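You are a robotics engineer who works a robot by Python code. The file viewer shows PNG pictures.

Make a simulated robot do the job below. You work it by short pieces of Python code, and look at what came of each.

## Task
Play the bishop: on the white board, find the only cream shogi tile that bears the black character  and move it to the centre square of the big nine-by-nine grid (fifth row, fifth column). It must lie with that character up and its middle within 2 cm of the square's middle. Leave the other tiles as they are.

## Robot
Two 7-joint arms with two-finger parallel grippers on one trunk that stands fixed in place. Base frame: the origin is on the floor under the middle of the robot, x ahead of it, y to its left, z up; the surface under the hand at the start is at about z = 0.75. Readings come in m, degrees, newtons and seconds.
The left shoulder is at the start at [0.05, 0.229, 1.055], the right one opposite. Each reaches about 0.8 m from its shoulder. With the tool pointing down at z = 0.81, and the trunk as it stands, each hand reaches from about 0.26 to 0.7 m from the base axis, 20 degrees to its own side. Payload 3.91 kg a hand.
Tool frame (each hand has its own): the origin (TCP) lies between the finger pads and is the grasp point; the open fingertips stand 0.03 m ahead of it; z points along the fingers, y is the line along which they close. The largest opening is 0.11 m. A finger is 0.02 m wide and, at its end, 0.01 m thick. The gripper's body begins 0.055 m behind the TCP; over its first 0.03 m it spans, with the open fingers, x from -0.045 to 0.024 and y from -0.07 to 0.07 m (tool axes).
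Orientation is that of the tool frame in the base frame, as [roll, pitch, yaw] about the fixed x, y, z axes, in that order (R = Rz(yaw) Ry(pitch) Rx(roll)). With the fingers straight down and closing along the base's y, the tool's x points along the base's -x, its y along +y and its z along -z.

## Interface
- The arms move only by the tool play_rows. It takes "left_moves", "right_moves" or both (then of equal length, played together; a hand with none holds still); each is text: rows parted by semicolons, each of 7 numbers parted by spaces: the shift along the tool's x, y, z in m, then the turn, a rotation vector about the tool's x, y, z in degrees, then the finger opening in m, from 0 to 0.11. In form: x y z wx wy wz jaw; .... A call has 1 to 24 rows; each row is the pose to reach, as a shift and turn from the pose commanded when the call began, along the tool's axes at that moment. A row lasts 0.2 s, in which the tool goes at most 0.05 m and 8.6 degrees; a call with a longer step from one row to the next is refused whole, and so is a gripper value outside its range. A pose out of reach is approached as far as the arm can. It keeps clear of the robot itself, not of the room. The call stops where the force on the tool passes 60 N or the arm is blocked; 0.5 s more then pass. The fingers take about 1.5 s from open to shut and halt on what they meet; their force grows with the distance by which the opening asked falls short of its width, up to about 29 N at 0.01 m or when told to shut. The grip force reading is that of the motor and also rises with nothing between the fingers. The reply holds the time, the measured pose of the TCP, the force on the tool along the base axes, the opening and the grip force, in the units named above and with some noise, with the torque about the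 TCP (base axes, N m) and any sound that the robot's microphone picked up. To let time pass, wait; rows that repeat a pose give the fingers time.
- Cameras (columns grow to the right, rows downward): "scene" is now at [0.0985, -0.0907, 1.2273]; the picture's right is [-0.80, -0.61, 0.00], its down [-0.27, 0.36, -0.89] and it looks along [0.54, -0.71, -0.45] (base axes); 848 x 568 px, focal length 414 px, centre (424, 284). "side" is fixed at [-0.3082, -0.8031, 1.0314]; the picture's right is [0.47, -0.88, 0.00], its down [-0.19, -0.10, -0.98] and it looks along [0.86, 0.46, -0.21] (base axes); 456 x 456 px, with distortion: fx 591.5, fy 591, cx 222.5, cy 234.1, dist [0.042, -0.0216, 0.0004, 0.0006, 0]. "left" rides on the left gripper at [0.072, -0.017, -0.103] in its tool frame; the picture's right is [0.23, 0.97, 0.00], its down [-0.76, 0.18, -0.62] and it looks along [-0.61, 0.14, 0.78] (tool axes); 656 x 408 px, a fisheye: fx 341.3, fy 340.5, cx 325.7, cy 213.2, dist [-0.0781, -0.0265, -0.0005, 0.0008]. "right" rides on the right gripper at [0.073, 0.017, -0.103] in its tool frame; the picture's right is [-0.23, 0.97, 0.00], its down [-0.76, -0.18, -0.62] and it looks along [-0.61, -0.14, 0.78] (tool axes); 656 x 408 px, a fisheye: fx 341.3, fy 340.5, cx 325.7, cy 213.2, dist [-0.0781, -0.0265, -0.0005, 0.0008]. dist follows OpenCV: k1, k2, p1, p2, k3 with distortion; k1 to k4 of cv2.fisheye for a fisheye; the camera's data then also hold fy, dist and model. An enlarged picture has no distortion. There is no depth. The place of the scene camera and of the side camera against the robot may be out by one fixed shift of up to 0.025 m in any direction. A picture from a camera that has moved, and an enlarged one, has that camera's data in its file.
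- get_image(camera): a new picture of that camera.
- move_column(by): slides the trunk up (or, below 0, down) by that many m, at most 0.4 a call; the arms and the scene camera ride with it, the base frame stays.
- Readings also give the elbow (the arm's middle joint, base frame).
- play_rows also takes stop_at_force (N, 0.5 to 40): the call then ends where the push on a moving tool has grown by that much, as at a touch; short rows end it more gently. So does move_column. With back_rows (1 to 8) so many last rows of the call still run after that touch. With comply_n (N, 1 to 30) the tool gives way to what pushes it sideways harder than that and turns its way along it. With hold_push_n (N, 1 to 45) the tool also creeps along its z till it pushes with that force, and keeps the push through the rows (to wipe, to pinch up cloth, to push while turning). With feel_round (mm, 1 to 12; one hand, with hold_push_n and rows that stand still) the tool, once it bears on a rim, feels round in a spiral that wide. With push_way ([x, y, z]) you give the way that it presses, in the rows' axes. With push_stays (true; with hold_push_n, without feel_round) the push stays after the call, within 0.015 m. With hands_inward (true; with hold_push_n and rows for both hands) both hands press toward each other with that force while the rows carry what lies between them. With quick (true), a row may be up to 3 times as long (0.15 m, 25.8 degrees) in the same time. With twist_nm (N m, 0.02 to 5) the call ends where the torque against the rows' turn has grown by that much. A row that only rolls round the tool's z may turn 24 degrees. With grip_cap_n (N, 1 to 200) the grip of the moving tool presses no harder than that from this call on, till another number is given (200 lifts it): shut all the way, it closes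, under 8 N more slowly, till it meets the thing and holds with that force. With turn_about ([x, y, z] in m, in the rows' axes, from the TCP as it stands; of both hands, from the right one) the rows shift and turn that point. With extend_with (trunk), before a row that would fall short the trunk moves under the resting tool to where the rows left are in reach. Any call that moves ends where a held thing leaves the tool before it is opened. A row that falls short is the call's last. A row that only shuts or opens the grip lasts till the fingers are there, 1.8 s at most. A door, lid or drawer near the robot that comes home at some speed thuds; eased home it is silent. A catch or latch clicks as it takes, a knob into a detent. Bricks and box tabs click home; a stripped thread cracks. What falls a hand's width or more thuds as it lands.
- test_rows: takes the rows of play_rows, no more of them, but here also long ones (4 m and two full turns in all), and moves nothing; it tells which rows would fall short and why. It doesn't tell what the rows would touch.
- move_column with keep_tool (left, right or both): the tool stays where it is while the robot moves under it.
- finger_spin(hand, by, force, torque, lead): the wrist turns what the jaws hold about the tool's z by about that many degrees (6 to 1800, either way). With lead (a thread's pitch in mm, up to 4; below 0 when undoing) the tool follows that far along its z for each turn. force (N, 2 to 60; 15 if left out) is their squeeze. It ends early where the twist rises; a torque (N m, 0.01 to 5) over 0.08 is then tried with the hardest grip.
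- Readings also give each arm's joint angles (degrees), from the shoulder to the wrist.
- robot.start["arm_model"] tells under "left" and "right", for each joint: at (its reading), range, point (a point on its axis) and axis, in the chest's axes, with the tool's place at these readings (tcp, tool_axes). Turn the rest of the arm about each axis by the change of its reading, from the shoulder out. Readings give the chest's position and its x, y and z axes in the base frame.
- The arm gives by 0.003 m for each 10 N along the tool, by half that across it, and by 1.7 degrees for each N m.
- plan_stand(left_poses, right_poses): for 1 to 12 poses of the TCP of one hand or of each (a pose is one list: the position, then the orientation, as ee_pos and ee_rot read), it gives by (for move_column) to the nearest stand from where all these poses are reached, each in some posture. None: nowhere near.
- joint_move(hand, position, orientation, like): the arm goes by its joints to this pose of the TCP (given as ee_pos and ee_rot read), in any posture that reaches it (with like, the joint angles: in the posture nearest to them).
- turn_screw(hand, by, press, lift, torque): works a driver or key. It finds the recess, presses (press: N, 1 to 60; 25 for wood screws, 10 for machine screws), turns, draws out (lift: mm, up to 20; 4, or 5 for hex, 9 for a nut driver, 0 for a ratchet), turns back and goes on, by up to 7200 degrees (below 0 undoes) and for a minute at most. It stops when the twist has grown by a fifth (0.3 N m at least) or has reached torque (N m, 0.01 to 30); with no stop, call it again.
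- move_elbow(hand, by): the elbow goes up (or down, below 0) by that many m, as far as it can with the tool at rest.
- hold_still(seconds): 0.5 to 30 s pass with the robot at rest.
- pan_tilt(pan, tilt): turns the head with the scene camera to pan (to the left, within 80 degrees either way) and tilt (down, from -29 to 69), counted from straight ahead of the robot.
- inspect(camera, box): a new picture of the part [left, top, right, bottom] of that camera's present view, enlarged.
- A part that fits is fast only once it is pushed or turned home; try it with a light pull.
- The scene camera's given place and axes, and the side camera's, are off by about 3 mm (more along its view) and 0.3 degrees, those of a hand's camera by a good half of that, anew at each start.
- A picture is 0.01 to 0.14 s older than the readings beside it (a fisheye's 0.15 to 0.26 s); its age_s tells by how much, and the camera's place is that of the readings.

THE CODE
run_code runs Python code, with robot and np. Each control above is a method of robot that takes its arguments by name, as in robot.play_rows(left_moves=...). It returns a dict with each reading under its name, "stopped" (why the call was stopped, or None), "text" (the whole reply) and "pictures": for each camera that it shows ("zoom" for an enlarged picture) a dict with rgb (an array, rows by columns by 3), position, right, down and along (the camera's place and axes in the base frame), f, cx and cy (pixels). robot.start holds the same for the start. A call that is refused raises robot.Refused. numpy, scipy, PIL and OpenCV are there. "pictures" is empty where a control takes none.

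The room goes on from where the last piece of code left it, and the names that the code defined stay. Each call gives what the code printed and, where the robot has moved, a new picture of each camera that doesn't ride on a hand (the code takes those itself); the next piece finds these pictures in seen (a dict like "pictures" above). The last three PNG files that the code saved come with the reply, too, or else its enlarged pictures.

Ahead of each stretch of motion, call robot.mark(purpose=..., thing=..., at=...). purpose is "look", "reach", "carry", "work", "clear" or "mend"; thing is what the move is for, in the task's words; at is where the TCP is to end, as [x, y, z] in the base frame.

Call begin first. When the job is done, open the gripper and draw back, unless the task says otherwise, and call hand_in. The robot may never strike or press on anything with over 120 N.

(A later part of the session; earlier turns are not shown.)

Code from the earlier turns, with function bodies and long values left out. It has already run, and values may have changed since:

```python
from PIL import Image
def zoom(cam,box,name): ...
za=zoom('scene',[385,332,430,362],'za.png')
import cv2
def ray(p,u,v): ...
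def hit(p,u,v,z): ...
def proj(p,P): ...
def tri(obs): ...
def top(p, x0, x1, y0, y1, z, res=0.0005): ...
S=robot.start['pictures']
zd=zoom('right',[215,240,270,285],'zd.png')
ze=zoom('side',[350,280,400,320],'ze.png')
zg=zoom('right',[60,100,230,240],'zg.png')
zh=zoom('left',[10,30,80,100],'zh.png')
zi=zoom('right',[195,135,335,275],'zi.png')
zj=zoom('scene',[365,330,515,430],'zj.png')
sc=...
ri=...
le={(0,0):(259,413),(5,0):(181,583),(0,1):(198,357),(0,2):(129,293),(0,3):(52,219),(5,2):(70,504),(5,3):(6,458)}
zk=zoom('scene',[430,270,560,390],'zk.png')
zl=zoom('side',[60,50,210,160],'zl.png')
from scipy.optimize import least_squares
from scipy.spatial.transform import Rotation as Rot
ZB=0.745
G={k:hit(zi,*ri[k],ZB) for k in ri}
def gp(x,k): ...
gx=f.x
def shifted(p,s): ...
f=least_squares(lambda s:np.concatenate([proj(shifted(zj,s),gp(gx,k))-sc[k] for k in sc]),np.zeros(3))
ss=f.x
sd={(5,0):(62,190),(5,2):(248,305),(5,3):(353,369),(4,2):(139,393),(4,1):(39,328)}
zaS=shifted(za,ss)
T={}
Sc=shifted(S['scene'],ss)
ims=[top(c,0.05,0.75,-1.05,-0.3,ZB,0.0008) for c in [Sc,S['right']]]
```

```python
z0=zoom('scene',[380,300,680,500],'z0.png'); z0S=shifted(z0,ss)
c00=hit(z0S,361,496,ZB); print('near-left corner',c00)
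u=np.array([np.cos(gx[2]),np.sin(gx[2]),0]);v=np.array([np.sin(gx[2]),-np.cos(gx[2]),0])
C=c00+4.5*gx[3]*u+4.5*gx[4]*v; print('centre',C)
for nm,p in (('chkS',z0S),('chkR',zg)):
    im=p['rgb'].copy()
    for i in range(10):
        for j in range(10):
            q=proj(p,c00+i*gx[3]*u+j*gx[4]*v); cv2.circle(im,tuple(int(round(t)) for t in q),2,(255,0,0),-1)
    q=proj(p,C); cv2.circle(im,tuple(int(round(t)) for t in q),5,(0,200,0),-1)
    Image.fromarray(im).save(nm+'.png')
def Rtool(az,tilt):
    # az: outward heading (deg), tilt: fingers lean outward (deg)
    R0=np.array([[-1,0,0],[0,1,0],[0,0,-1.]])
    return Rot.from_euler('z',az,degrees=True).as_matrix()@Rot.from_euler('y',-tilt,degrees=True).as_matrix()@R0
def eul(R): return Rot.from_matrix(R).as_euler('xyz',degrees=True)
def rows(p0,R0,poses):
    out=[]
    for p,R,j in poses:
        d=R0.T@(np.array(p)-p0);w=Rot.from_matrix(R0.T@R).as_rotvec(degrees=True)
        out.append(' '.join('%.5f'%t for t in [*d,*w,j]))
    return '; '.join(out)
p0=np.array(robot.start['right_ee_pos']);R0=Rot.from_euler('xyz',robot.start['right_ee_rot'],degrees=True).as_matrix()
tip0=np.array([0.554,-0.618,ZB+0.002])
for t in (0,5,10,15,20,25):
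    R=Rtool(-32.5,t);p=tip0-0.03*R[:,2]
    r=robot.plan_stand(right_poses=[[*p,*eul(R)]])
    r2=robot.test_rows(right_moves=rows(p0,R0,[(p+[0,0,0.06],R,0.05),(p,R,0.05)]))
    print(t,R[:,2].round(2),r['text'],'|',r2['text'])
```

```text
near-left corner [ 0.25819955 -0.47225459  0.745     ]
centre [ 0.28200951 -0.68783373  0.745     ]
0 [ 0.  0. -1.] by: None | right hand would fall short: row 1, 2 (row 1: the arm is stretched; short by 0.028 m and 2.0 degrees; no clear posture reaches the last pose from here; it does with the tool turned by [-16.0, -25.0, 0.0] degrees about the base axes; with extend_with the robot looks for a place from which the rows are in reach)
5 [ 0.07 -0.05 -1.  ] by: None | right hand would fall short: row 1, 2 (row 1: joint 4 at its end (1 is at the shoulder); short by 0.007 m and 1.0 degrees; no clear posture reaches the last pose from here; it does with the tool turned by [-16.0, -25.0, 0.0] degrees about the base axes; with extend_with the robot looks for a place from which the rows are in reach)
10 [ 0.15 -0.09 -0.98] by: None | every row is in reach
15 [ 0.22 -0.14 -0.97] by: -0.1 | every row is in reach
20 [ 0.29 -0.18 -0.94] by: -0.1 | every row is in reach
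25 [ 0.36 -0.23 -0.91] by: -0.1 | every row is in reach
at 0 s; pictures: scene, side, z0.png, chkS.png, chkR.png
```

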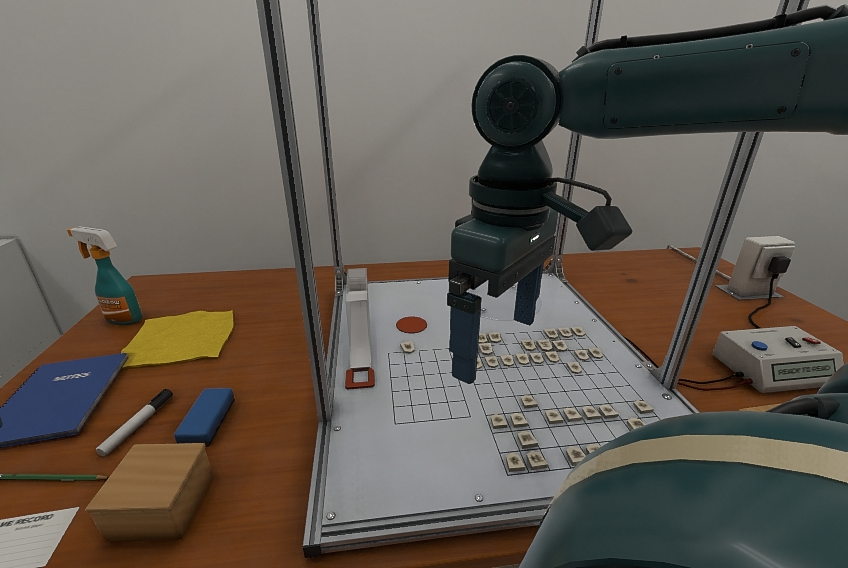

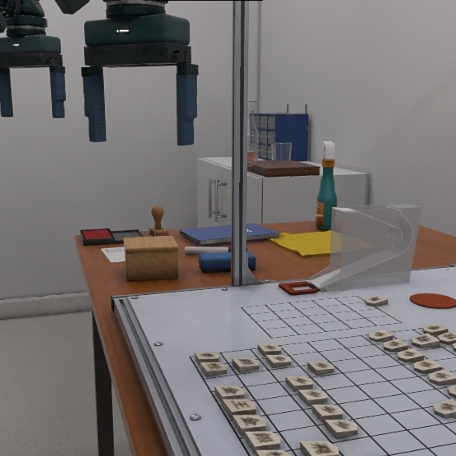

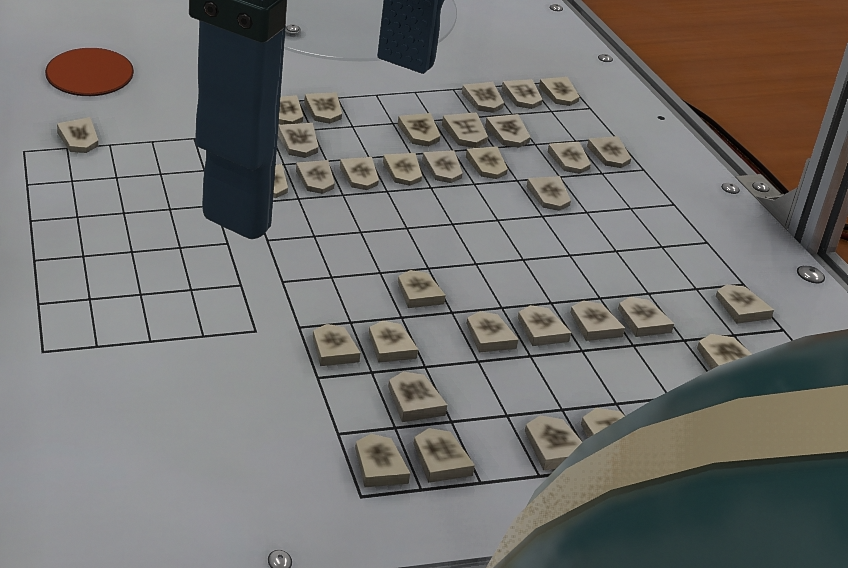

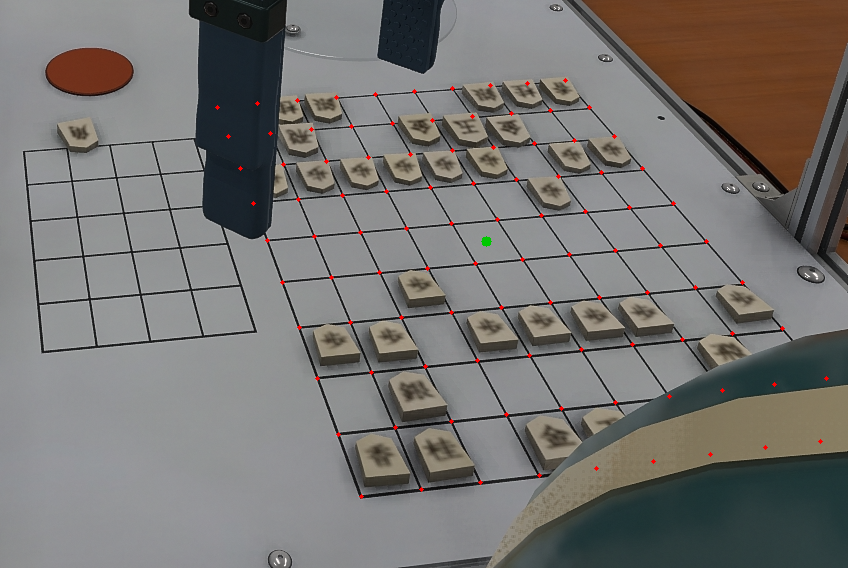

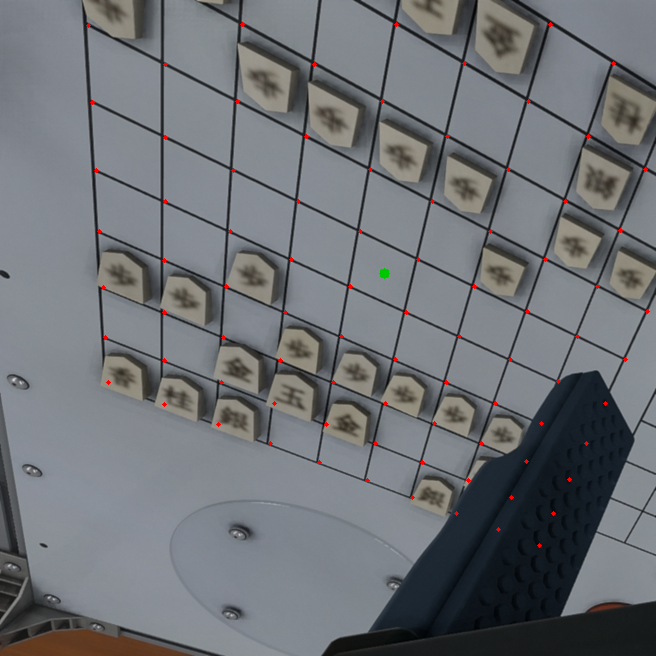

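```python
zn=zoom('scene',[310,258,450,398],'zn.png')
zo=zoom('side',[270,190,440,360],'zo.png')
zp=zoom('left',[0,70,70,200],'zp.png')
for z in (zn,zo,zp): print({a:(b if a!='rgb' else b.shape) for a,b in z.items()})
f=least_squares(lambda s:np.concatenate([proj(shifted(ze,s),gp(gx,k))-sd[k] for k in sd]),np.zeros(3));print(f.x,np.abs(f.fun).max())
```

```text
{'position': array([ 0.0985, -0.0907,  1.2273]), 'right': array([-0.7951, -0.6064,  0.    ]), 'down': array([-0.271 ,  0.3554, -0.8946]), 'along': array([ 0.5425, -0.7113, -0.4469]), 'f': 1681.0, 'cx': 602.5, 'cy': 105.5, 'age_s': 0.048, 'rgb': (568, 848, 3)}
{'position': array([-0.3082, -0.8031,  1.0314]), 'right': array([ 0.4701, -0.8826,  0.    ]), 'down': array([-0.1881, -0.1002, -0.977 ]), 'along': array([ 0.8623,  0.4593, -0.2131]), 'f': 1588.6, 'cx': -126.0, 'cy': 118.4, 'age_s': 0.052, 'rgb': (456, 456, 3)}
{'position': array([ 0.4083, -0.0355,  1.1472]), 'right': array([-0.228 ,  0.9737, -0.    ]), 'down': array([0.7612, 0.1782, 0.6236]), 'along': array([ 0.6072,  0.1421, -0.7818]), 'f': 313.7, 'cx': 672.5, 'cy': 672.5, 'age_s': 0.215, 'rgb': (656, 656, 3)}
[-0.20638226 -0.05398971  0.08295914] 48.15972914101735
at 0 s; pictures: zn.png, zo.png, zp.png
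```

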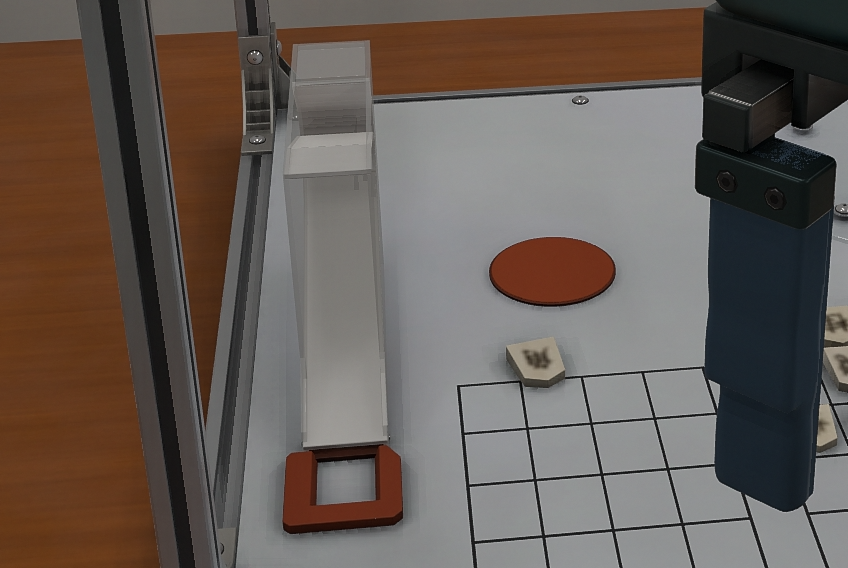

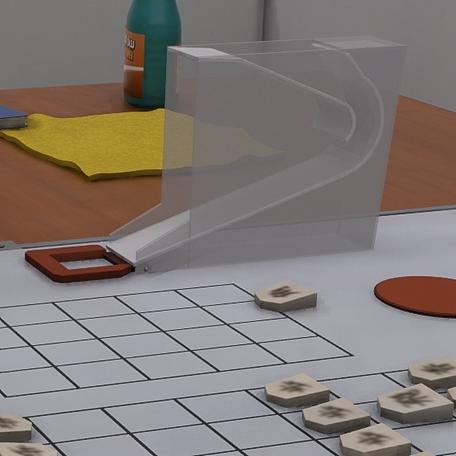

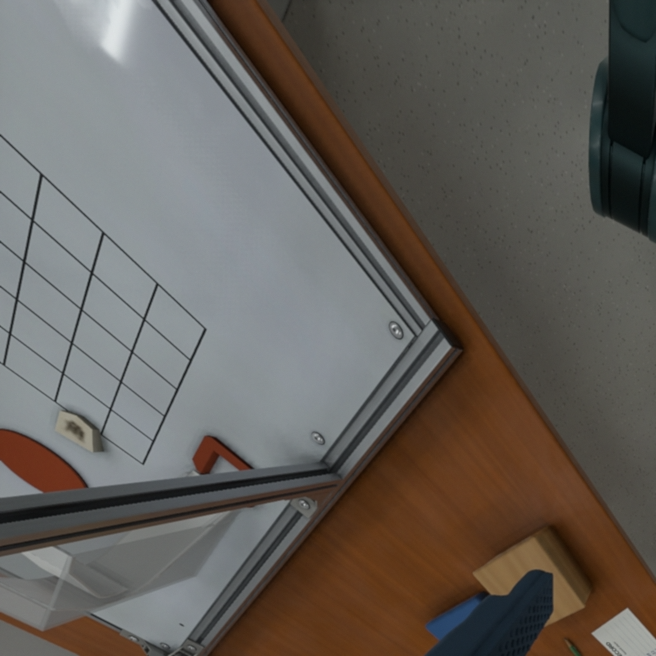

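```python
sd={(5,0):(235,284),(5,4):(354,355),(0,4):(6,396)}
for k in [(5,0),(5,4),(0,4),(1,4),(4,4),(4,0)]: print(k,proj(zo,gp(gx,k)).round(0))
sd={(5,0):(235,284),(5,4):(354,355),(4,4):(287,363),(3,4):(220,371),(2,4):(150,379),(1,4):(79,388),(0,4):(6,396),(4,0):(177,290),(3,0):(118,296),(2,0):(57,302)}
f=least_squares(lambda s:np.concatenate([proj(shifted(zo,s),gp(gx,k))-sd[k] for k in sd]),np.zeros(3));s2=f.x;print(s2,np.abs(f.fun).max())
zoS=shifted(zo,s2);znS=shifted(zn,ss)
tile=np.array([0.551,-0.616,ZB])
def B(X): d=X-tile; return np.array([d@u,-d@v,d[2]]).round(4)
print('wall near bottom',B(hit(zoS,188,267,ZB)),'far bottom',B(hit(zoS,374,249,ZB)))
for n,a,b in [('top near right',(372,171),(195,59)),('top near left',(285,175),(168,49)),('top far right',(370,41),(407,45))]:
    X,e=tri([(znS,*a),(zoS,*b)]);print(n,B(X),e)
print('chute mouth right',B(hit(znS,389,442,ZB)))
print('red disc',B(hit(znS,552,271,ZB)))
```

```text
(5, 0) [252. 276.]
(5, 4) [374. 346.]
(0, 4) [ 32. 387.]
(1, 4) [104. 379.]
(4, 4) [309. 354.]
(4, 0) [194. 282.]
[ 0.0102768  -0.00777113  0.00262675] 3.6324985913850867
wall near bottom [-0.0179  0.0762  0.    ] far bottom [0.1098 0.0753 0.    ]
top near right [-0.02    0.0741  0.1274] [0.0009, 0.0009]
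top near left [-0.0176  0.1121  0.1269] [0.0009, 0.0009]
top far right [0.1215 0.0731 0.128 ] [0.0, 0.0]
chute mouth right [-0.0464  0.0743  0.    ]
red disc [ 0.0904 -0.0163 -0.    ]
at 0 s; pictures: none, as the robot has not moved
```

```python
zq=zoom('scene',[400,150,660,390],'zq.png')
zr=zoom('side',[60,0,220,160],'zr.png')
zqS=shifted(zq,ss);zrS=shifted(zr,s2)
def box(im,p,lo,hi,col):
    import itertools
    cs=list(itertools.product(*zip(lo,hi)))
    for a in cs:
        for b in cs:
            if sum(x!=y for x,y in zip(a,b))==1:
                qa=proj(p,p0+R0@np.array(a));qb=proj(p,p0+R0@np.array(b))
                cv2.line(im,tuple(int(round(t)) for t in qa),tuple(int(round(t)) for t in qb),col,1)
out=[]
for nm,p in (('zq',zqS),('zr',zrS)):
    im=np.clip(p['rgb']*1.6,0,255).astype(np.uint8)
    box(im,p,(-0.045,-0.057,-0.085),(0.024,0.057,-0.055),(255,0,0))
    box(im,p,(-0.01,0.055,0),(0.01,0.065,0.03),(255,255,0))
    box(im,p,(-0.01,-0.065,0),(0.01,-0.055,0.03),(255,255,0))
    Image.fromarray(cv2.resize(im,None,fx=1.6,fy=1.6,interpolation=cv2.INTER_CUBIC)).save(nm+'b.png')
```

```text
at 0 s; pictures: zr.png, zqb.png, zrb.png
```

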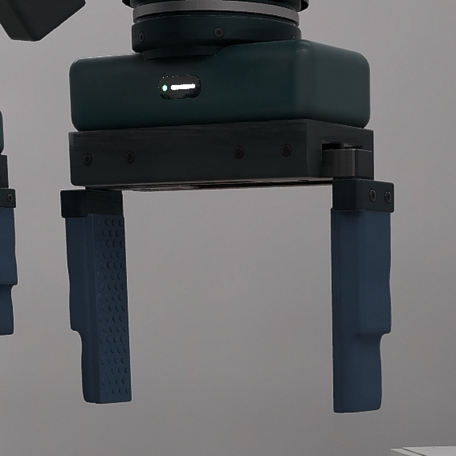

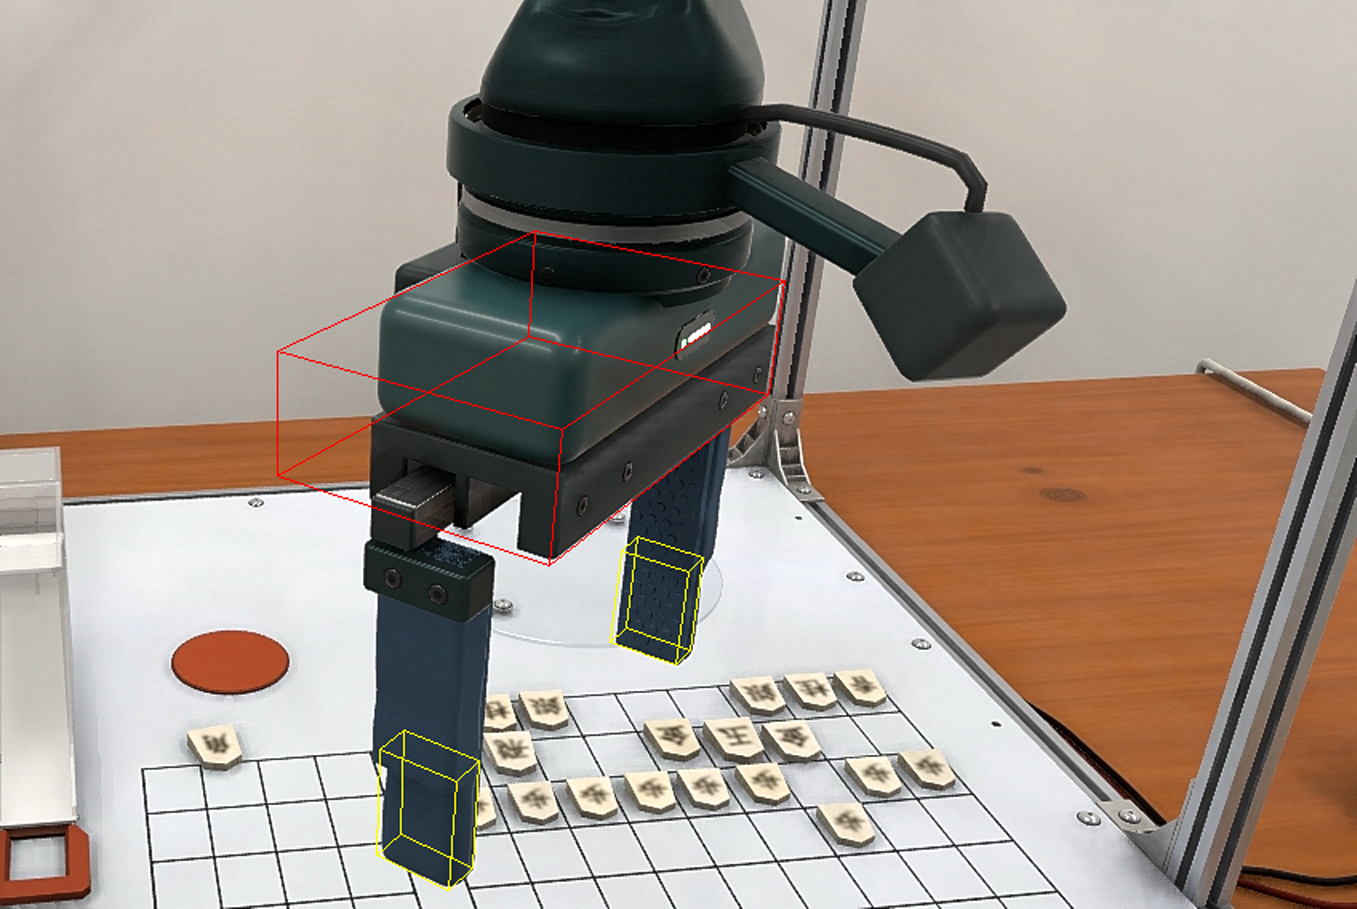

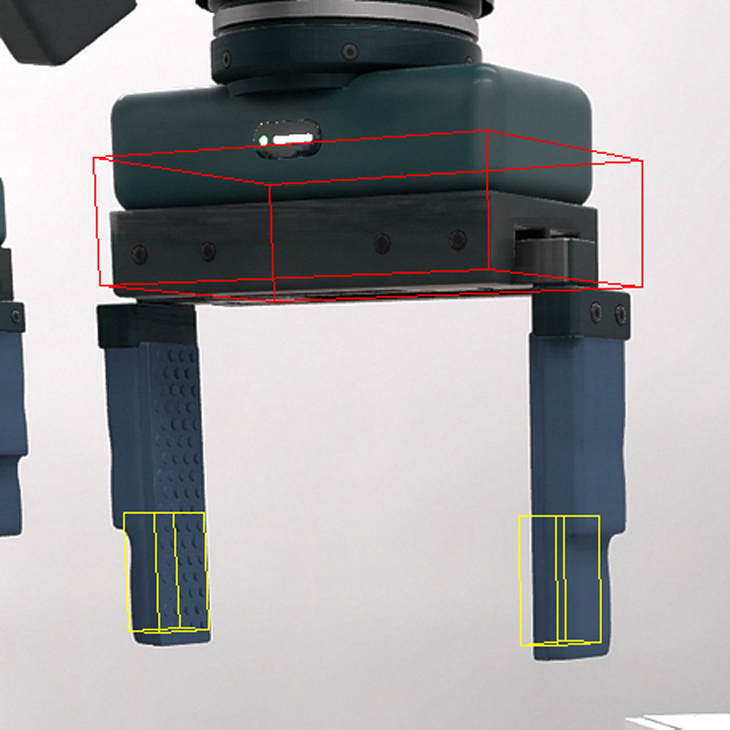

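```python
from scipy.spatial.transform import Slerp
AZ=-38.3;TILT=11
Rg=Rtool(AZ,TILT)
o=np.array([np.cos(np.radians(AZ)),np.sin(np.radians(AZ)),0])
bm=(T['baseA']+T['baseB'])/2
tipg=np.array([bm[0],bm[1],ZB+0.01*np.sin(np.radians(TILT))+0.0007])-0.005*o
pg=tipg-0.03*Rg[:,2]
ppre=pg-0.035*Rg[:,2]
print(pg,ppre)
def bez(P,s):
    P=[np.array(x,float) for x in P]
    while len(P)>1:P=[(1-s)*a+s*b for a,b in zip(P[:-1],P[1:])]
    return P[0]
def path(P,Ra,Rb,ja,jb,n,rend=0.85,jend=0.8,rstart=0.0):
    ss_=np.linspace(0,1,400);pts=np.array([bez(P,s) for s in ss_]);L=np.r_[0,np.cumsum(np.linalg.norm(np.diff(pts,axis=0),axis=1))]
    sl=Slerp([0,1],Rot.from_matrix([Ra,Rb]));out=[]
    for i in range(1,n+1):
        t=i/n;e=0.35*t+0.65*(3*t*t-2*t**3)
        p=np.array([np.interp(e*L[-1],L,pts[:,k]) for k in range(3)])
        out.append((p,sl(float(np.clip((e-rstart)/(rend-rstart),0,1))).as_matrix(),ja+(jb-ja)*min(1,t/jend)))
    return out
A=path([p0,ppre-0.09*Rg[:,2],ppre],R0,Rg,0.11,0.045,14)
print(np.round([np.linalg.norm(a[0]-b[0]) for a,b in zip([(p0,)]+A[:-1],A)],3))
Rp=Rtool(AZ-12.4,TILT)
Rz=Rot.from_euler('z',-12.4,degrees=True).as_matrix()
pp=C+Rz@(pg-tile)
print(pp)
print(robot.test_rows(right_moves=rows(p0,R0,A+[(pg,Rg,0.045),(pg+[-0.01,0.008,0.04],Rg,0.02),(pp+[0,0,0.04],Rp,0.02),(pp,Rp,0.02),(pp+[-0.03,0.04,0.13],Rp,0.05)]))['text'])
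```

```text
[ 0.55410635 -0.61663938  0.77705691] [ 0.54886536 -0.6125003   0.81141386]
[0.015 0.022 0.028 0.033 0.036 0.039 0.04  0.04  0.039 0.036 0.033 0.028
 0.022 0.015]
[ 0.2849061  -0.68912524  0.77705691]
right hand would fall short: row 13, 14, 15, 16 (row 13: joint 1, 5 at its end (1 is at the shoulder); short by 0.012 m and 0.0 degrees; another posture of the arm reaches the last pose; with extend_with the robot looks for a place from which the rows are in reach)
at 0 s; pictures: scene, side
```

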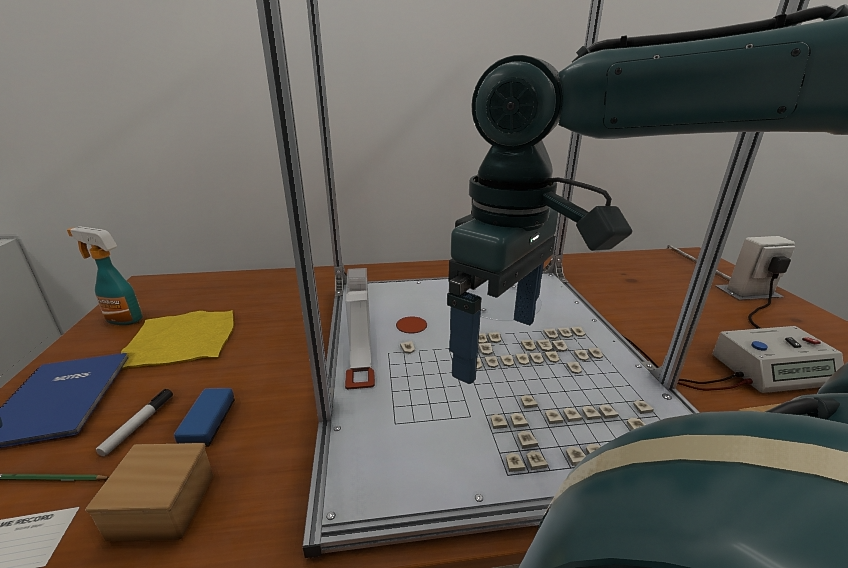

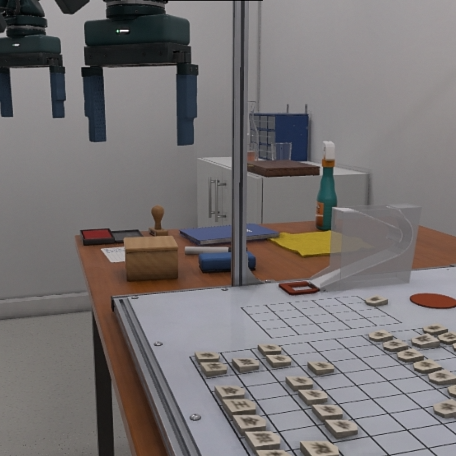

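```python
M=robot.start['arm_model']['right']
at=np.array(M['at']);rng=np.array(M['range']);PT=np.array(M['point']);AX=np.array(M['axis']);AX/=np.linalg.norm(AX,axis=1)[:,None]
def fk(q,chest=np.array([0.0004,0.0011,1.055]),allp=False):
    R=np.eye(3);t=np.zeros(3);ps=[]
    for i in range(7):
        ps.append(R@PT[i]+t+chest)
        Ri=Rot.from_rotvec(AX[i]*np.radians(q[i]-at[i])).as_matrix()
        t=t+R@(PT[i]-Ri@PT[i]);R=R@Ri
    p=R@np.array(M['tcp'])+t+chest;Rt=R@np.array(M['tool_axes']).T
    return (p,Rt,ps) if allp else (p,Rt)
def ik(p,R,q0,w=1e-4,chest=np.array([0.0004,0.0011,1.055])):
    def f(q):
        a,b=fk(q,chest);return np.r_[(a-p)*10,Rot.from_matrix(b@R.T).as_rotvec(),w*(q-q0)]
    s=least_squares(f,np.clip(q0,rng[:,0]+1.1,rng[:,1]-1.1),bounds=(rng[:,0]+1,rng[:,1]-1));return s.x,np.linalg.norm(s.fun[:6])
q=at.copy()
for p,R,j in A+[(pg,Rg,0)]:
    q,e=ik(p,R,q);print(q.round(0),round(e,4),fk(q,allp=True)[2][3].round(2))
rs=np.random.RandomState(0)
for k in range(14):
    q,e=ik(pg,Rg,rs.uniform(rng[:,0],rng[:,1]),1e-5)
    if e<0.003:print('sol',q.round(0),fk(q,allp=True)[2][3].round(2))
def mk(AZ,TILT):
    Rg=Rtool(AZ,TILT);o=np.array([np.cos(np.radians(AZ)),np.sin(np.radians(AZ)),0])
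    tipg=np.array([bm[0],bm[1],ZB+0.01*np.sin(np.radians(TILT))+0.0007])-0.005*o
    pg=tipg-0.03*Rg[:,2];return Rg,pg,pg-0.035*Rg[:,2]
for tl in (11,13,15,18):
    Rg_,pg_,pr_=mk(AZ,tl)
    for nm,mid in (('high',pr_-0.09*Rg_[:,2]),('line',(p0+pr_)/2),('low',np.array([0.35,-0.47,0.84]))):
        A_=path([p0,mid,pr_],R0,Rg_,0.11,0.045,14)
        print(tl,nm,robot.test_rows(right_moves=rows(p0,R0,A_+[(pg_,Rg_,0.045)]))['text'][:150])
```

```text
[ 28. 129. -19. 123. 126. -83.  16.] 0.0 [-0.02 -0.47  1.23]
[ 24. 128. -18. 120. 124. -81.  18.] 0.0 [-0.01 -0.48  1.23]
[ 19. 126. -17. 116. 122. -79.  19.] 0.0 [ 0.01 -0.48  1.23]
[ 13. 124. -15. 111. 120. -77.  21.] 0.0 [ 0.03 -0.49  1.22]
[  5. 123. -11. 106. 118. -74.  22.] 0.0 [ 0.05 -0.49  1.22]
[ -4. 122.  -7.  99. 118. -71.  23.] 0.0 [ 0.08 -0.49  1.21]
[-15. 122.  -2.  91. 118. -67.  24.] 0.0 [ 0.11 -0.49  1.21]
[-26. 123.   3.  83. 121. -64.  24.] 0.0 [ 0.14 -0.49  1.2 ]
[-36. 125.   8.  74. 124. -61.  23.] 0.0 [ 0.17 -0.48  1.19]
[-47. 127.  12.  65. 128. -59.  23.] 0.0 [ 0.2  -0.47  1.17]
[-57. 129.  16.  56. 132. -58.  22.] 0.0 [ 0.23 -0.47  1.15]
[-65. 134.  12.  46. 145. -57.  14.] 0.0002 [ 0.26 -0.45  1.13]
[-65. 138.   0.  48. 159. -47.   9.] 0.0869 [ 0.27 -0.43  1.13]
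[-65. 137.  -0.  51. 158. -42.  10.] 0.1453 [ 0.27 -0.44  1.13]
[-65. 136.  -0.  58. 154. -30.  13.] 0.2939 [ 0.26 -0.44  1.13]
sol [  73.   46.  -60.   21. -112.   74. -169.] [ 0.27 -0.44  1.  ]
sol [ 75.  27.  70.  21. 122.  76. 171.] [ 0.31 -0.39  0.99]
sol [ 87.  29. 128.  21.  58.  64. 171.] [ 0.31 -0.39  1.03]
sol [  85.   47. -116.   21.  -66.   66. -169.] [ 0.27 -0.44  1.03]
sol [ 77.  27.  82.  21. -71. -74. -10.] [ 0.31 -0.39  1.  ]
sol [ 72.  29.  56.  21. -43. -78.  -7.] [ 0.3  -0.39  0.98]
sol [  69.   44.  -36.   21. -133.   78. -171.] [ 0.27 -0.43  0.99]
sol [ 68.  44. -35.  21.  46. -78.   9.] [ 0.27 -0.43  0.98]
sol [  69.   44.  -36.   21. -133.   78. -171.] [ 0.27 -0.43  0.99]
11 high right hand would fall short: row 13, 14, 15 (row 13: joint 1, 5 at its end (1 is at the shoulder); short by 0.012 m and 0.0 degrees; another posture o
11 line right hand would fall short: row 13, 14, 15 (row 13: joint 1 at its end (1 is at the shoulder); short by 0.007 m and 0.0 degrees; another posture of t
11 low right hand would fall short: row 13, 14, 15 (row 13: joint 1 at its end (1 is at the shoulder); short by 0.007 m and 0.0 degrees; another posture of t
13 high right hand would fall short: row 14, 15 (row 14: joint 1, 5 at its end (1 is at the shoulder); short by 0.017 m and 0.0 degrees; another posture of th
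13 line right hand would fall short: row 14, 15 (row 14: joint 1 at its end (1 is at the shoulder); short by 0.013 m and 0.0 degrees; another posture of the a
13 low right hand would fall short: row 14, 15 (row 14: joint 1 at its end (1 is at the shoulder); short by 0.013 m and 0.0 degrees; another posture of the a
15 high right hand would fall short: row 14, 15 (row 14: joint 1, 5 at its end (1 is at the shoulder); short by 0.007 m and 0.0 degrees; another posture of th
15 line right hand would fall short: row 14, 15 (row 14: joint 1 at its end (1 is at the shoulder); short by 0.006 m and 0.0 degrees; another posture of the a
15 low right hand would fall short: row 14, 15 (row 14: joint 1 at its end (1 is at the shoulder); short by 0.006 m and 0.0 degrees; another posture of the a
18 high right hand would fall short: row 15 (row 15: joint 1 at its end (1 is at the shoulder); short by 0.031 m and 0.0 degrees; another posture of the arm r
18 line right hand would fall short: row 15 (row 15: joint 1 at its end (1 is at the shoulder); short by 0.031 m and 0.0 degrees; another posture of the arm r
18 low right hand would fall short: row 15 (row 15: joint 1 at its end (1 is at the shoulder); short by 0.031 m and 0.0 degrees; another posture of the arm r
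at 0 s; pictures: scene, side
```

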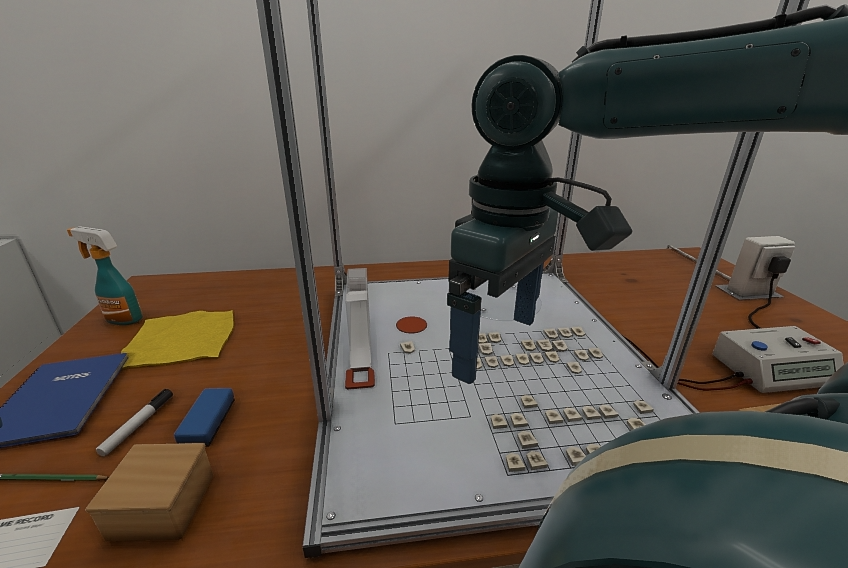

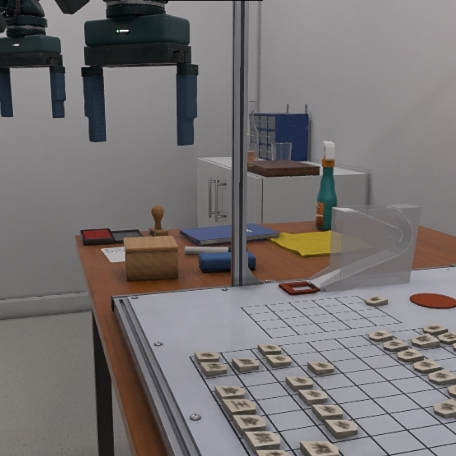

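```python
for dz in (0.08,0.10,0.12,0.14,0.16,0.18):
    D=np.array([0,0,dz])
    Rg_,pg_,pr_=mk(AZ,11)
    A_=path([p0,pr_+D-0.06*Rg_[:,2],pr_+D],R0,Rg_,0.11,0.045,12)
    print(dz,robot.test_rows(right_moves=rows(p0,R0,A_+[(pg_+D,Rg_,0.045),(pg+D+[-0.01,0.008,0.04],Rg,0.02),(pp+D+[0,0,0.04],Rp,0.02),(pp+D,Rp,0.02),(pp+D+[-0.03,0.04,0.13],Rp,0.05)]))['text'][:150])
# joint-space lines
pv=pg-0.10*Rg[:,2]+np.array([-0.03,0,0])
for seed in ([85,47,-116,30,114,-66,11],[75,50,-60,30,70,-74,10],[95,45,-130,35,130,-60,10]):
    q1,e=ik(pv,Rg,np.array(seed,float),1e-4);print('goal',q1.round(0),e)
    for s in np.linspace(0,1,9):
        p,R,ps=fk(at+s*(q1-at),allp=True);print('  ',p.round(3),R[:,2].round(2),ps[3].round(2),ps[5].round(2))
```

```text
0.08 right hand would fall short: row 13 (row 13: joint 1, 5 at its end (1 is at the shoulder); short by 0.021 m and 0.0 degrees; another posture of the ar
0.1 right hand would fall short: row 13 (row 13: joint 1, 5 at its end (1 is at the shoulder); short by 0.009 m and 0.0 degrees; another posture of the ar
0.12 every row is in reach
0.14 every row is in reach
0.16 every row is in reach
0.18 every row is in reach
goal [ 107.   65. -117.   56.   97.  -74.   27.] 5.751027553562416e-05
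   [ 0.261 -0.403  1.024] [ 0.  0. -1.] [-0.03 -0.47  1.23] [ 0.26 -0.4   1.21]
   [ 0.285 -0.449  1.011] [ 0.12  0.13 -0.98] [-0.04 -0.5   1.18] [ 0.26 -0.47  1.2 ]
   [ 0.31  -0.489  0.981] [ 0.2   0.22 -0.95] [-0.03 -0.52  1.14] [ 0.27 -0.53  1.16]
   [ 0.339 -0.517  0.942] [ 0.23  0.28 -0.93] [-0.   -0.53  1.1 ] [ 0.29 -0.57  1.12]
   [ 0.372 -0.534  0.9  ] [ 0.24  0.31 -0.92] [ 0.03 -0.54  1.07] [ 0.33 -0.59  1.08]
   [ 0.407 -0.544  0.865] [ 0.21  0.28 -0.93] [ 0.07 -0.54  1.05] [ 0.37 -0.6   1.04]
   [ 0.443 -0.555  0.844] [ 0.18  0.21 -0.96] [ 0.12 -0.53  1.05] [ 0.41 -0.59  1.03]
   [ 0.478 -0.574  0.845] [ 0.16  0.07 -0.98] [ 0.16 -0.52  1.06] [ 0.45 -0.59  1.03]
   [ 0.509 -0.605  0.875] [ 0.15 -0.12 -0.98] [ 0.19 -0.5   1.09] [ 0.48 -0.58  1.06]
goal [ 74.  65. -60.  56.  71. -88.  26.] 3.6277871707133185e-05
   [ 0.261 -0.403  1.024] [ 0.  0. -1.] [-0.03 -0.47  1.23] [ 0.26 -0.4   1.21]
   [ 0.294 -0.45   1.026] [ 0.12  0.04 -0.99] [-0.03 -0.5   1.19] [ 0.27 -0.46  1.21]
   [ 0.324 -0.496  1.017] [ 0.21  0.06 -0.98] [-0.01 -0.52  1.15] [ 0.28 -0.51  1.2 ]
   [ 0.352 -0.536  0.997] [ 0.27  0.06 -0.96] [ 0.01 -0.53  1.12] [ 0.3  -0.55  1.18]
   [ 0.382 -0.568  0.97 ] [ 0.29  0.06 -0.96] [ 0.04 -0.54  1.08] [ 0.33 -0.58  1.15]
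   [ 0.413 -0.59   0.94 ] [ 0.28  0.04 -0.96] [ 0.07 -0.54  1.06] [ 0.36 -0.6   1.12]
   [ 0.445 -0.603  0.911] [ 0.25  0.01 -0.97] [ 0.11 -0.53  1.04] [ 0.4 -0.6  1.1]
   [ 0.477 -0.607  0.888] [ 0.2  -0.04 -0.98] [ 0.15 -0.52  1.03] [ 0.44 -0.6   1.07]
   [ 0.509 -0.605  0.875] [ 0.15 -0.12 -0.98] [ 0.19 -0.5   1.02] [ 0.48 -0.58  1.06]
goal [ 119.   61. -141.   56.  111.  -67.   26.] 6.393194517674198e-05
   [ 0.261 -0.403  1.024] [ 0.  0. -1.] [-0.03 -0.47  1.23] [ 0.26 -0.4   1.21]
   [ 0.283 -0.446  1.002] [ 0.11  0.18 -0.98] [-0.04 -0.5   1.18] [ 0.26 -0.48  1.19]
   [ 0.309 -0.477  0.963] [ 0.19  0.32 -0.93] [-0.03 -0.52  1.13] [ 0.27 -0.54  1.14]
   [ 0.341 -0.495  0.915] [ 0.21  0.41 -0.89] [ 0.   -0.53  1.09] [ 0.3  -0.57  1.08]
   [ 0.376 -0.501  0.867] [ 0.2   0.44 -0.88] [ 0.04 -0.54  1.06] [ 0.34 -0.58  1.03]
   [ 0.412 -0.505  0.83 ] [ 0.17  0.41 -0.9 ] [ 0.09 -0.54  1.05] [ 0.38 -0.58  1.  ]
   [ 0.447 -0.519  0.813] [ 0.14  0.31 -0.94] [ 0.13 -0.53  1.06] [ 0.42 -0.58  0.99]
   [ 0.481 -0.552  0.824] [ 0.13  0.13 -0.98] [ 0.17 -0.51  1.08] [ 0.46 -0.58  1.01]
   [ 0.509 -0.605  0.875] [ 0.15 -0.12 -0.98] [ 0.2  -0.49  1.12] [ 0.48 -0.58  1.06]
at 0 s; pictures: scene, side
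```

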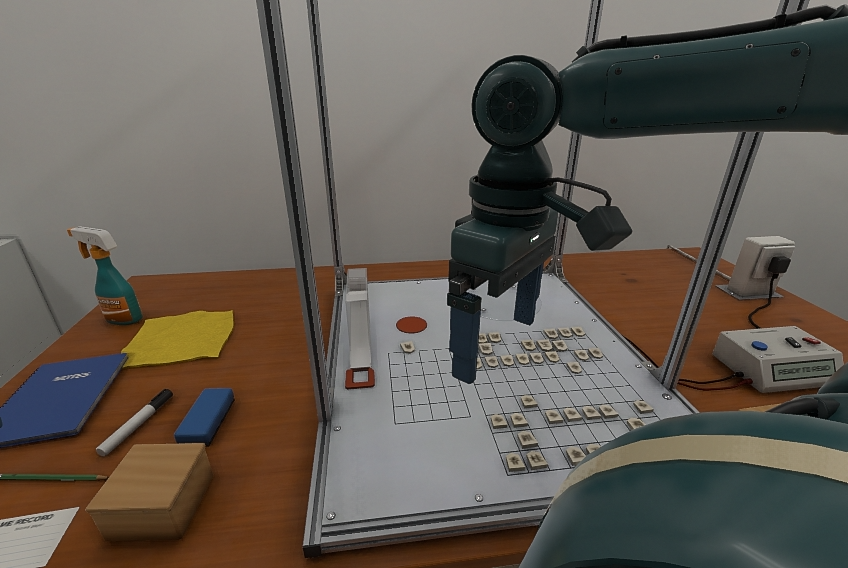

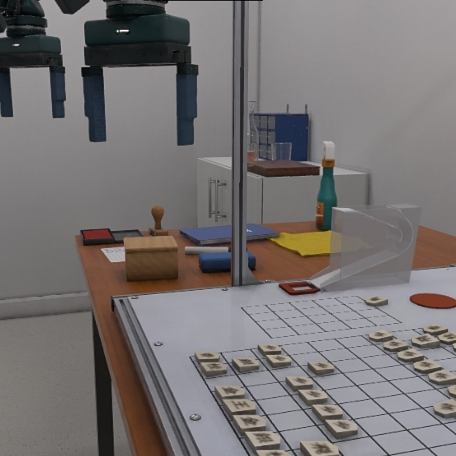

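```python
def cur(r): return np.array(r['right_ee_pos']),Rot.from_euler('xyz',r['right_ee_rot'],degrees=True).as_matrix()
def clear(poses):
    m=1
    for p,R,j in poses:
        for c in [(x,0.057,z) for x in(-0.024,0.024) for z in(-0.055,-0.1)]+[(x,j/2+0.016,z) for x in(-0.012,0.012) for z in(0.03,-0.055)]:
            b=B(p+R@np.array(c))
            m=min(m,np.linalg.norm([max(0,-0.02-b[0]),max(0,0.074-b[1]),max(0,b[2]-0.128)]))
    return m
robot.mark(purpose='reach',thing='the bishop tile (角)',at=[float(x) for x in pg])
r=robot.move_column(by=-0.15);print(r['text'])
pc,Rc=cur(r)
A=path([pc,np.array([0.50,-0.578,0.875]),ppre],Rc,Rg,0.11,0.042,13,jend=0.7)
print('clearance',clear(A+[(pg,Rg,0.042)]))
t=robot.test_rows(right_moves=rows(pc,Rc,A+[(pg,Rg,0.042)]))['text'];print(t)
if 'every row' in t and r['stopped'] is None and clear(A)>0.01:
    r=robot.play_rows(right_moves=rows(pc,Rc,A));print(r['text'])
    cmd=(ppre,Rg)
    H1=robot.get_image(camera='right')['pictures']['right'];Image.fromarray(H1['rgb']).save('h1.png')
```

```text
clock: 2.4
left_ee_pos: [0.4811, -0.0193, 0.8956]
left_ee_rot: [-180.0, 0.0, 180.0]
left_contact_force: [-0.2, 0.0, -0.1]
left_moment: [0.01, 0.03, 0.0]
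left_finger_gap: 0.1102
left_gripper_force: 0.2
left_joint angles: [102.1, 3.9, -72.8, 68.1, -85.0, 111.0, -113.0]
left_elbow: [0.3524, 0.231, 0.9752]
right_ee_pos: [0.2595, -0.4038, 0.8763]
right_ee_rot: [-180.0, -0.1, 179.9]
right_contact_force: [-0.2, 0.8, 0.1]
right_moment: [0.02, -0.01, 0.03]
right_finger_gap: 0.1101
right_gripper_force: 0.1
right_joint angles: [30.5, 130.1, -18.7, 125.1, 127.7, -84.4, 15.7]
right_elbow: [-0.0347, -0.4693, 1.0835]
trunk travel left (down, up): [-0.125, 0.378]
chest position: [-0.0001, 0.0004, 0.905]
chest axes: [[1.0, 0.0, -0.0001], [0.0, 1.0, 0.0001], [0.0001, -0.0001, 1.0]]
head pan, tilt: [-52.7, 26.5]
clearance 0.014099999999999994
every row is in reach
clock: 5.5
left_ee_pos: [0.4813, -0.0191, 0.8951]
left_ee_rot: [-180.0, 0.0, 180.0]
left_contact_force: [-0.9, 0.1, -0.5]
left_moment: [0.01, -0.03, 0.01]
left_finger_gap: 0.1102
left_gripper_force: 0.2
left_joint angles: [102.0, 3.9, -72.8, 68.2, -85.1, 111.0, -113.0]
left_elbow: [0.352, 0.2346, 0.9759]
right_ee_pos: [0.5479, -0.6115, 0.8077]
right_ee_rot: [-179.8, 10.9, 141.9]
right_contact_force: [-0.3, 0.1, 0.4]
right_moment: [0.0, 0.0, 0.03]
right_finger_gap: 0.0428
right_gripper_force: 0.1
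right_joint angles: [-62.2, 136.3, 21.9, 29.8, 138.8, -76.1, 10.8]
right_elbow: [0.2608, -0.4379, 0.9957]
right joints allow a turn about the tool's z of: [160.0, -180.0]
trunk travel left (down, up): [-0.125, 0.378]
chest position: [0.0, 0.0003, 0.9052]
chest axes: [[1.0, 0.0, -0.0001], [0.0, 1.0, 0.0001], [0.0001, -0.0001, 1.0]]
head pan, tilt: [-52.7, 26.5]
at 6 s; pictures: scene, side, h1.png
```

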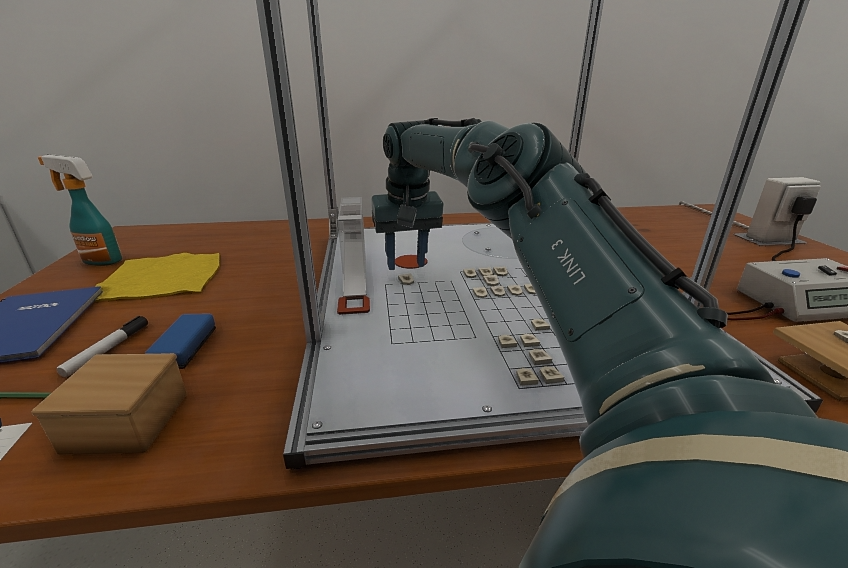

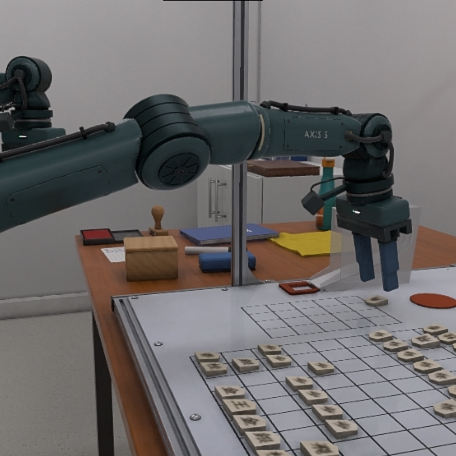

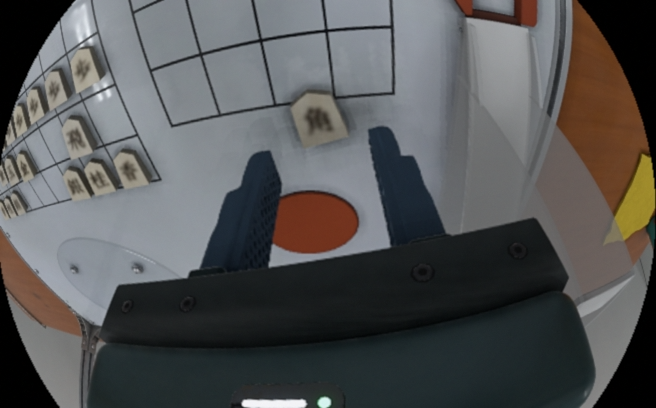

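```python
h2=zoom('right',[240,30,410,200],'h2.png')
print({a:(b if a!='rgb' else b.shape) for a,b in h2.items()})
im=h2['rgb'].copy()
for n,X in T.items():
    q=proj(h2,X);print(n,q.round(1));cv2.circle(im,tuple(int(round(t)) for t in q),2,(255,0,0),-1)
for i in (4,5):
    for j in range(5):
        q=proj(h2,gp(gx,(i,j)));print((i,j),q.round(1));cv2.circle(im,tuple(int(round(t)) for t in q),2,(0,255,0),-1)
p0,R0=cur(r)
box(im,h2,(-0.01,0.0214,0),(0.01,0.0314,0.03),(255,255,0));box(im,h2,(-0.01,-0.0314,0),(0.01,-0.0214,0.03),(255,255,0))
Image.fromarray(cv2.resize(im,None,fx=1.5,fy=1.5,interpolation=cv2.INTER_CUBIC)).save('h2b.png')
h3=zoom('right',[20,30,180,230],'h3.png')
```

```text
{'position': array([ 0.4887, -0.5436,  0.895 ]), 'right': array([0.7788, 0.626 , 0.0406]), 'down': array([ 0.3856, -0.5288,  0.756 ]), 'along': array([ 0.4947, -0.5732, -0.6532]), 'f': 1093.3, 'cx': 330.5, 'cy': 698.3, 'age_s': 0.194, 'rgb': (656, 656, 3)}
baseA [269.8 493.2]
shA [226.7 351.1]
tip [277.8 301. ]
shB [358.3 309.8]
baseB [417.1 449.8]
(4, 0) [594.    7.6]
(4, 1) [348.7  41.2]
(4, 2) [109.6  74. ]
(4, 3) [-123.7  106. ]
(4, 4) [-351.3  137.2]
(5, 0) [575.7 292.1]
(5, 1) [373.1 317. ]
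(5, 2) [174.6 341.3]
(5, 3) [-19.8 365.2]
(5, 4) [-210.2  388.5]
at 6 s; pictures: h2.png, h2b.png, h3.png
```

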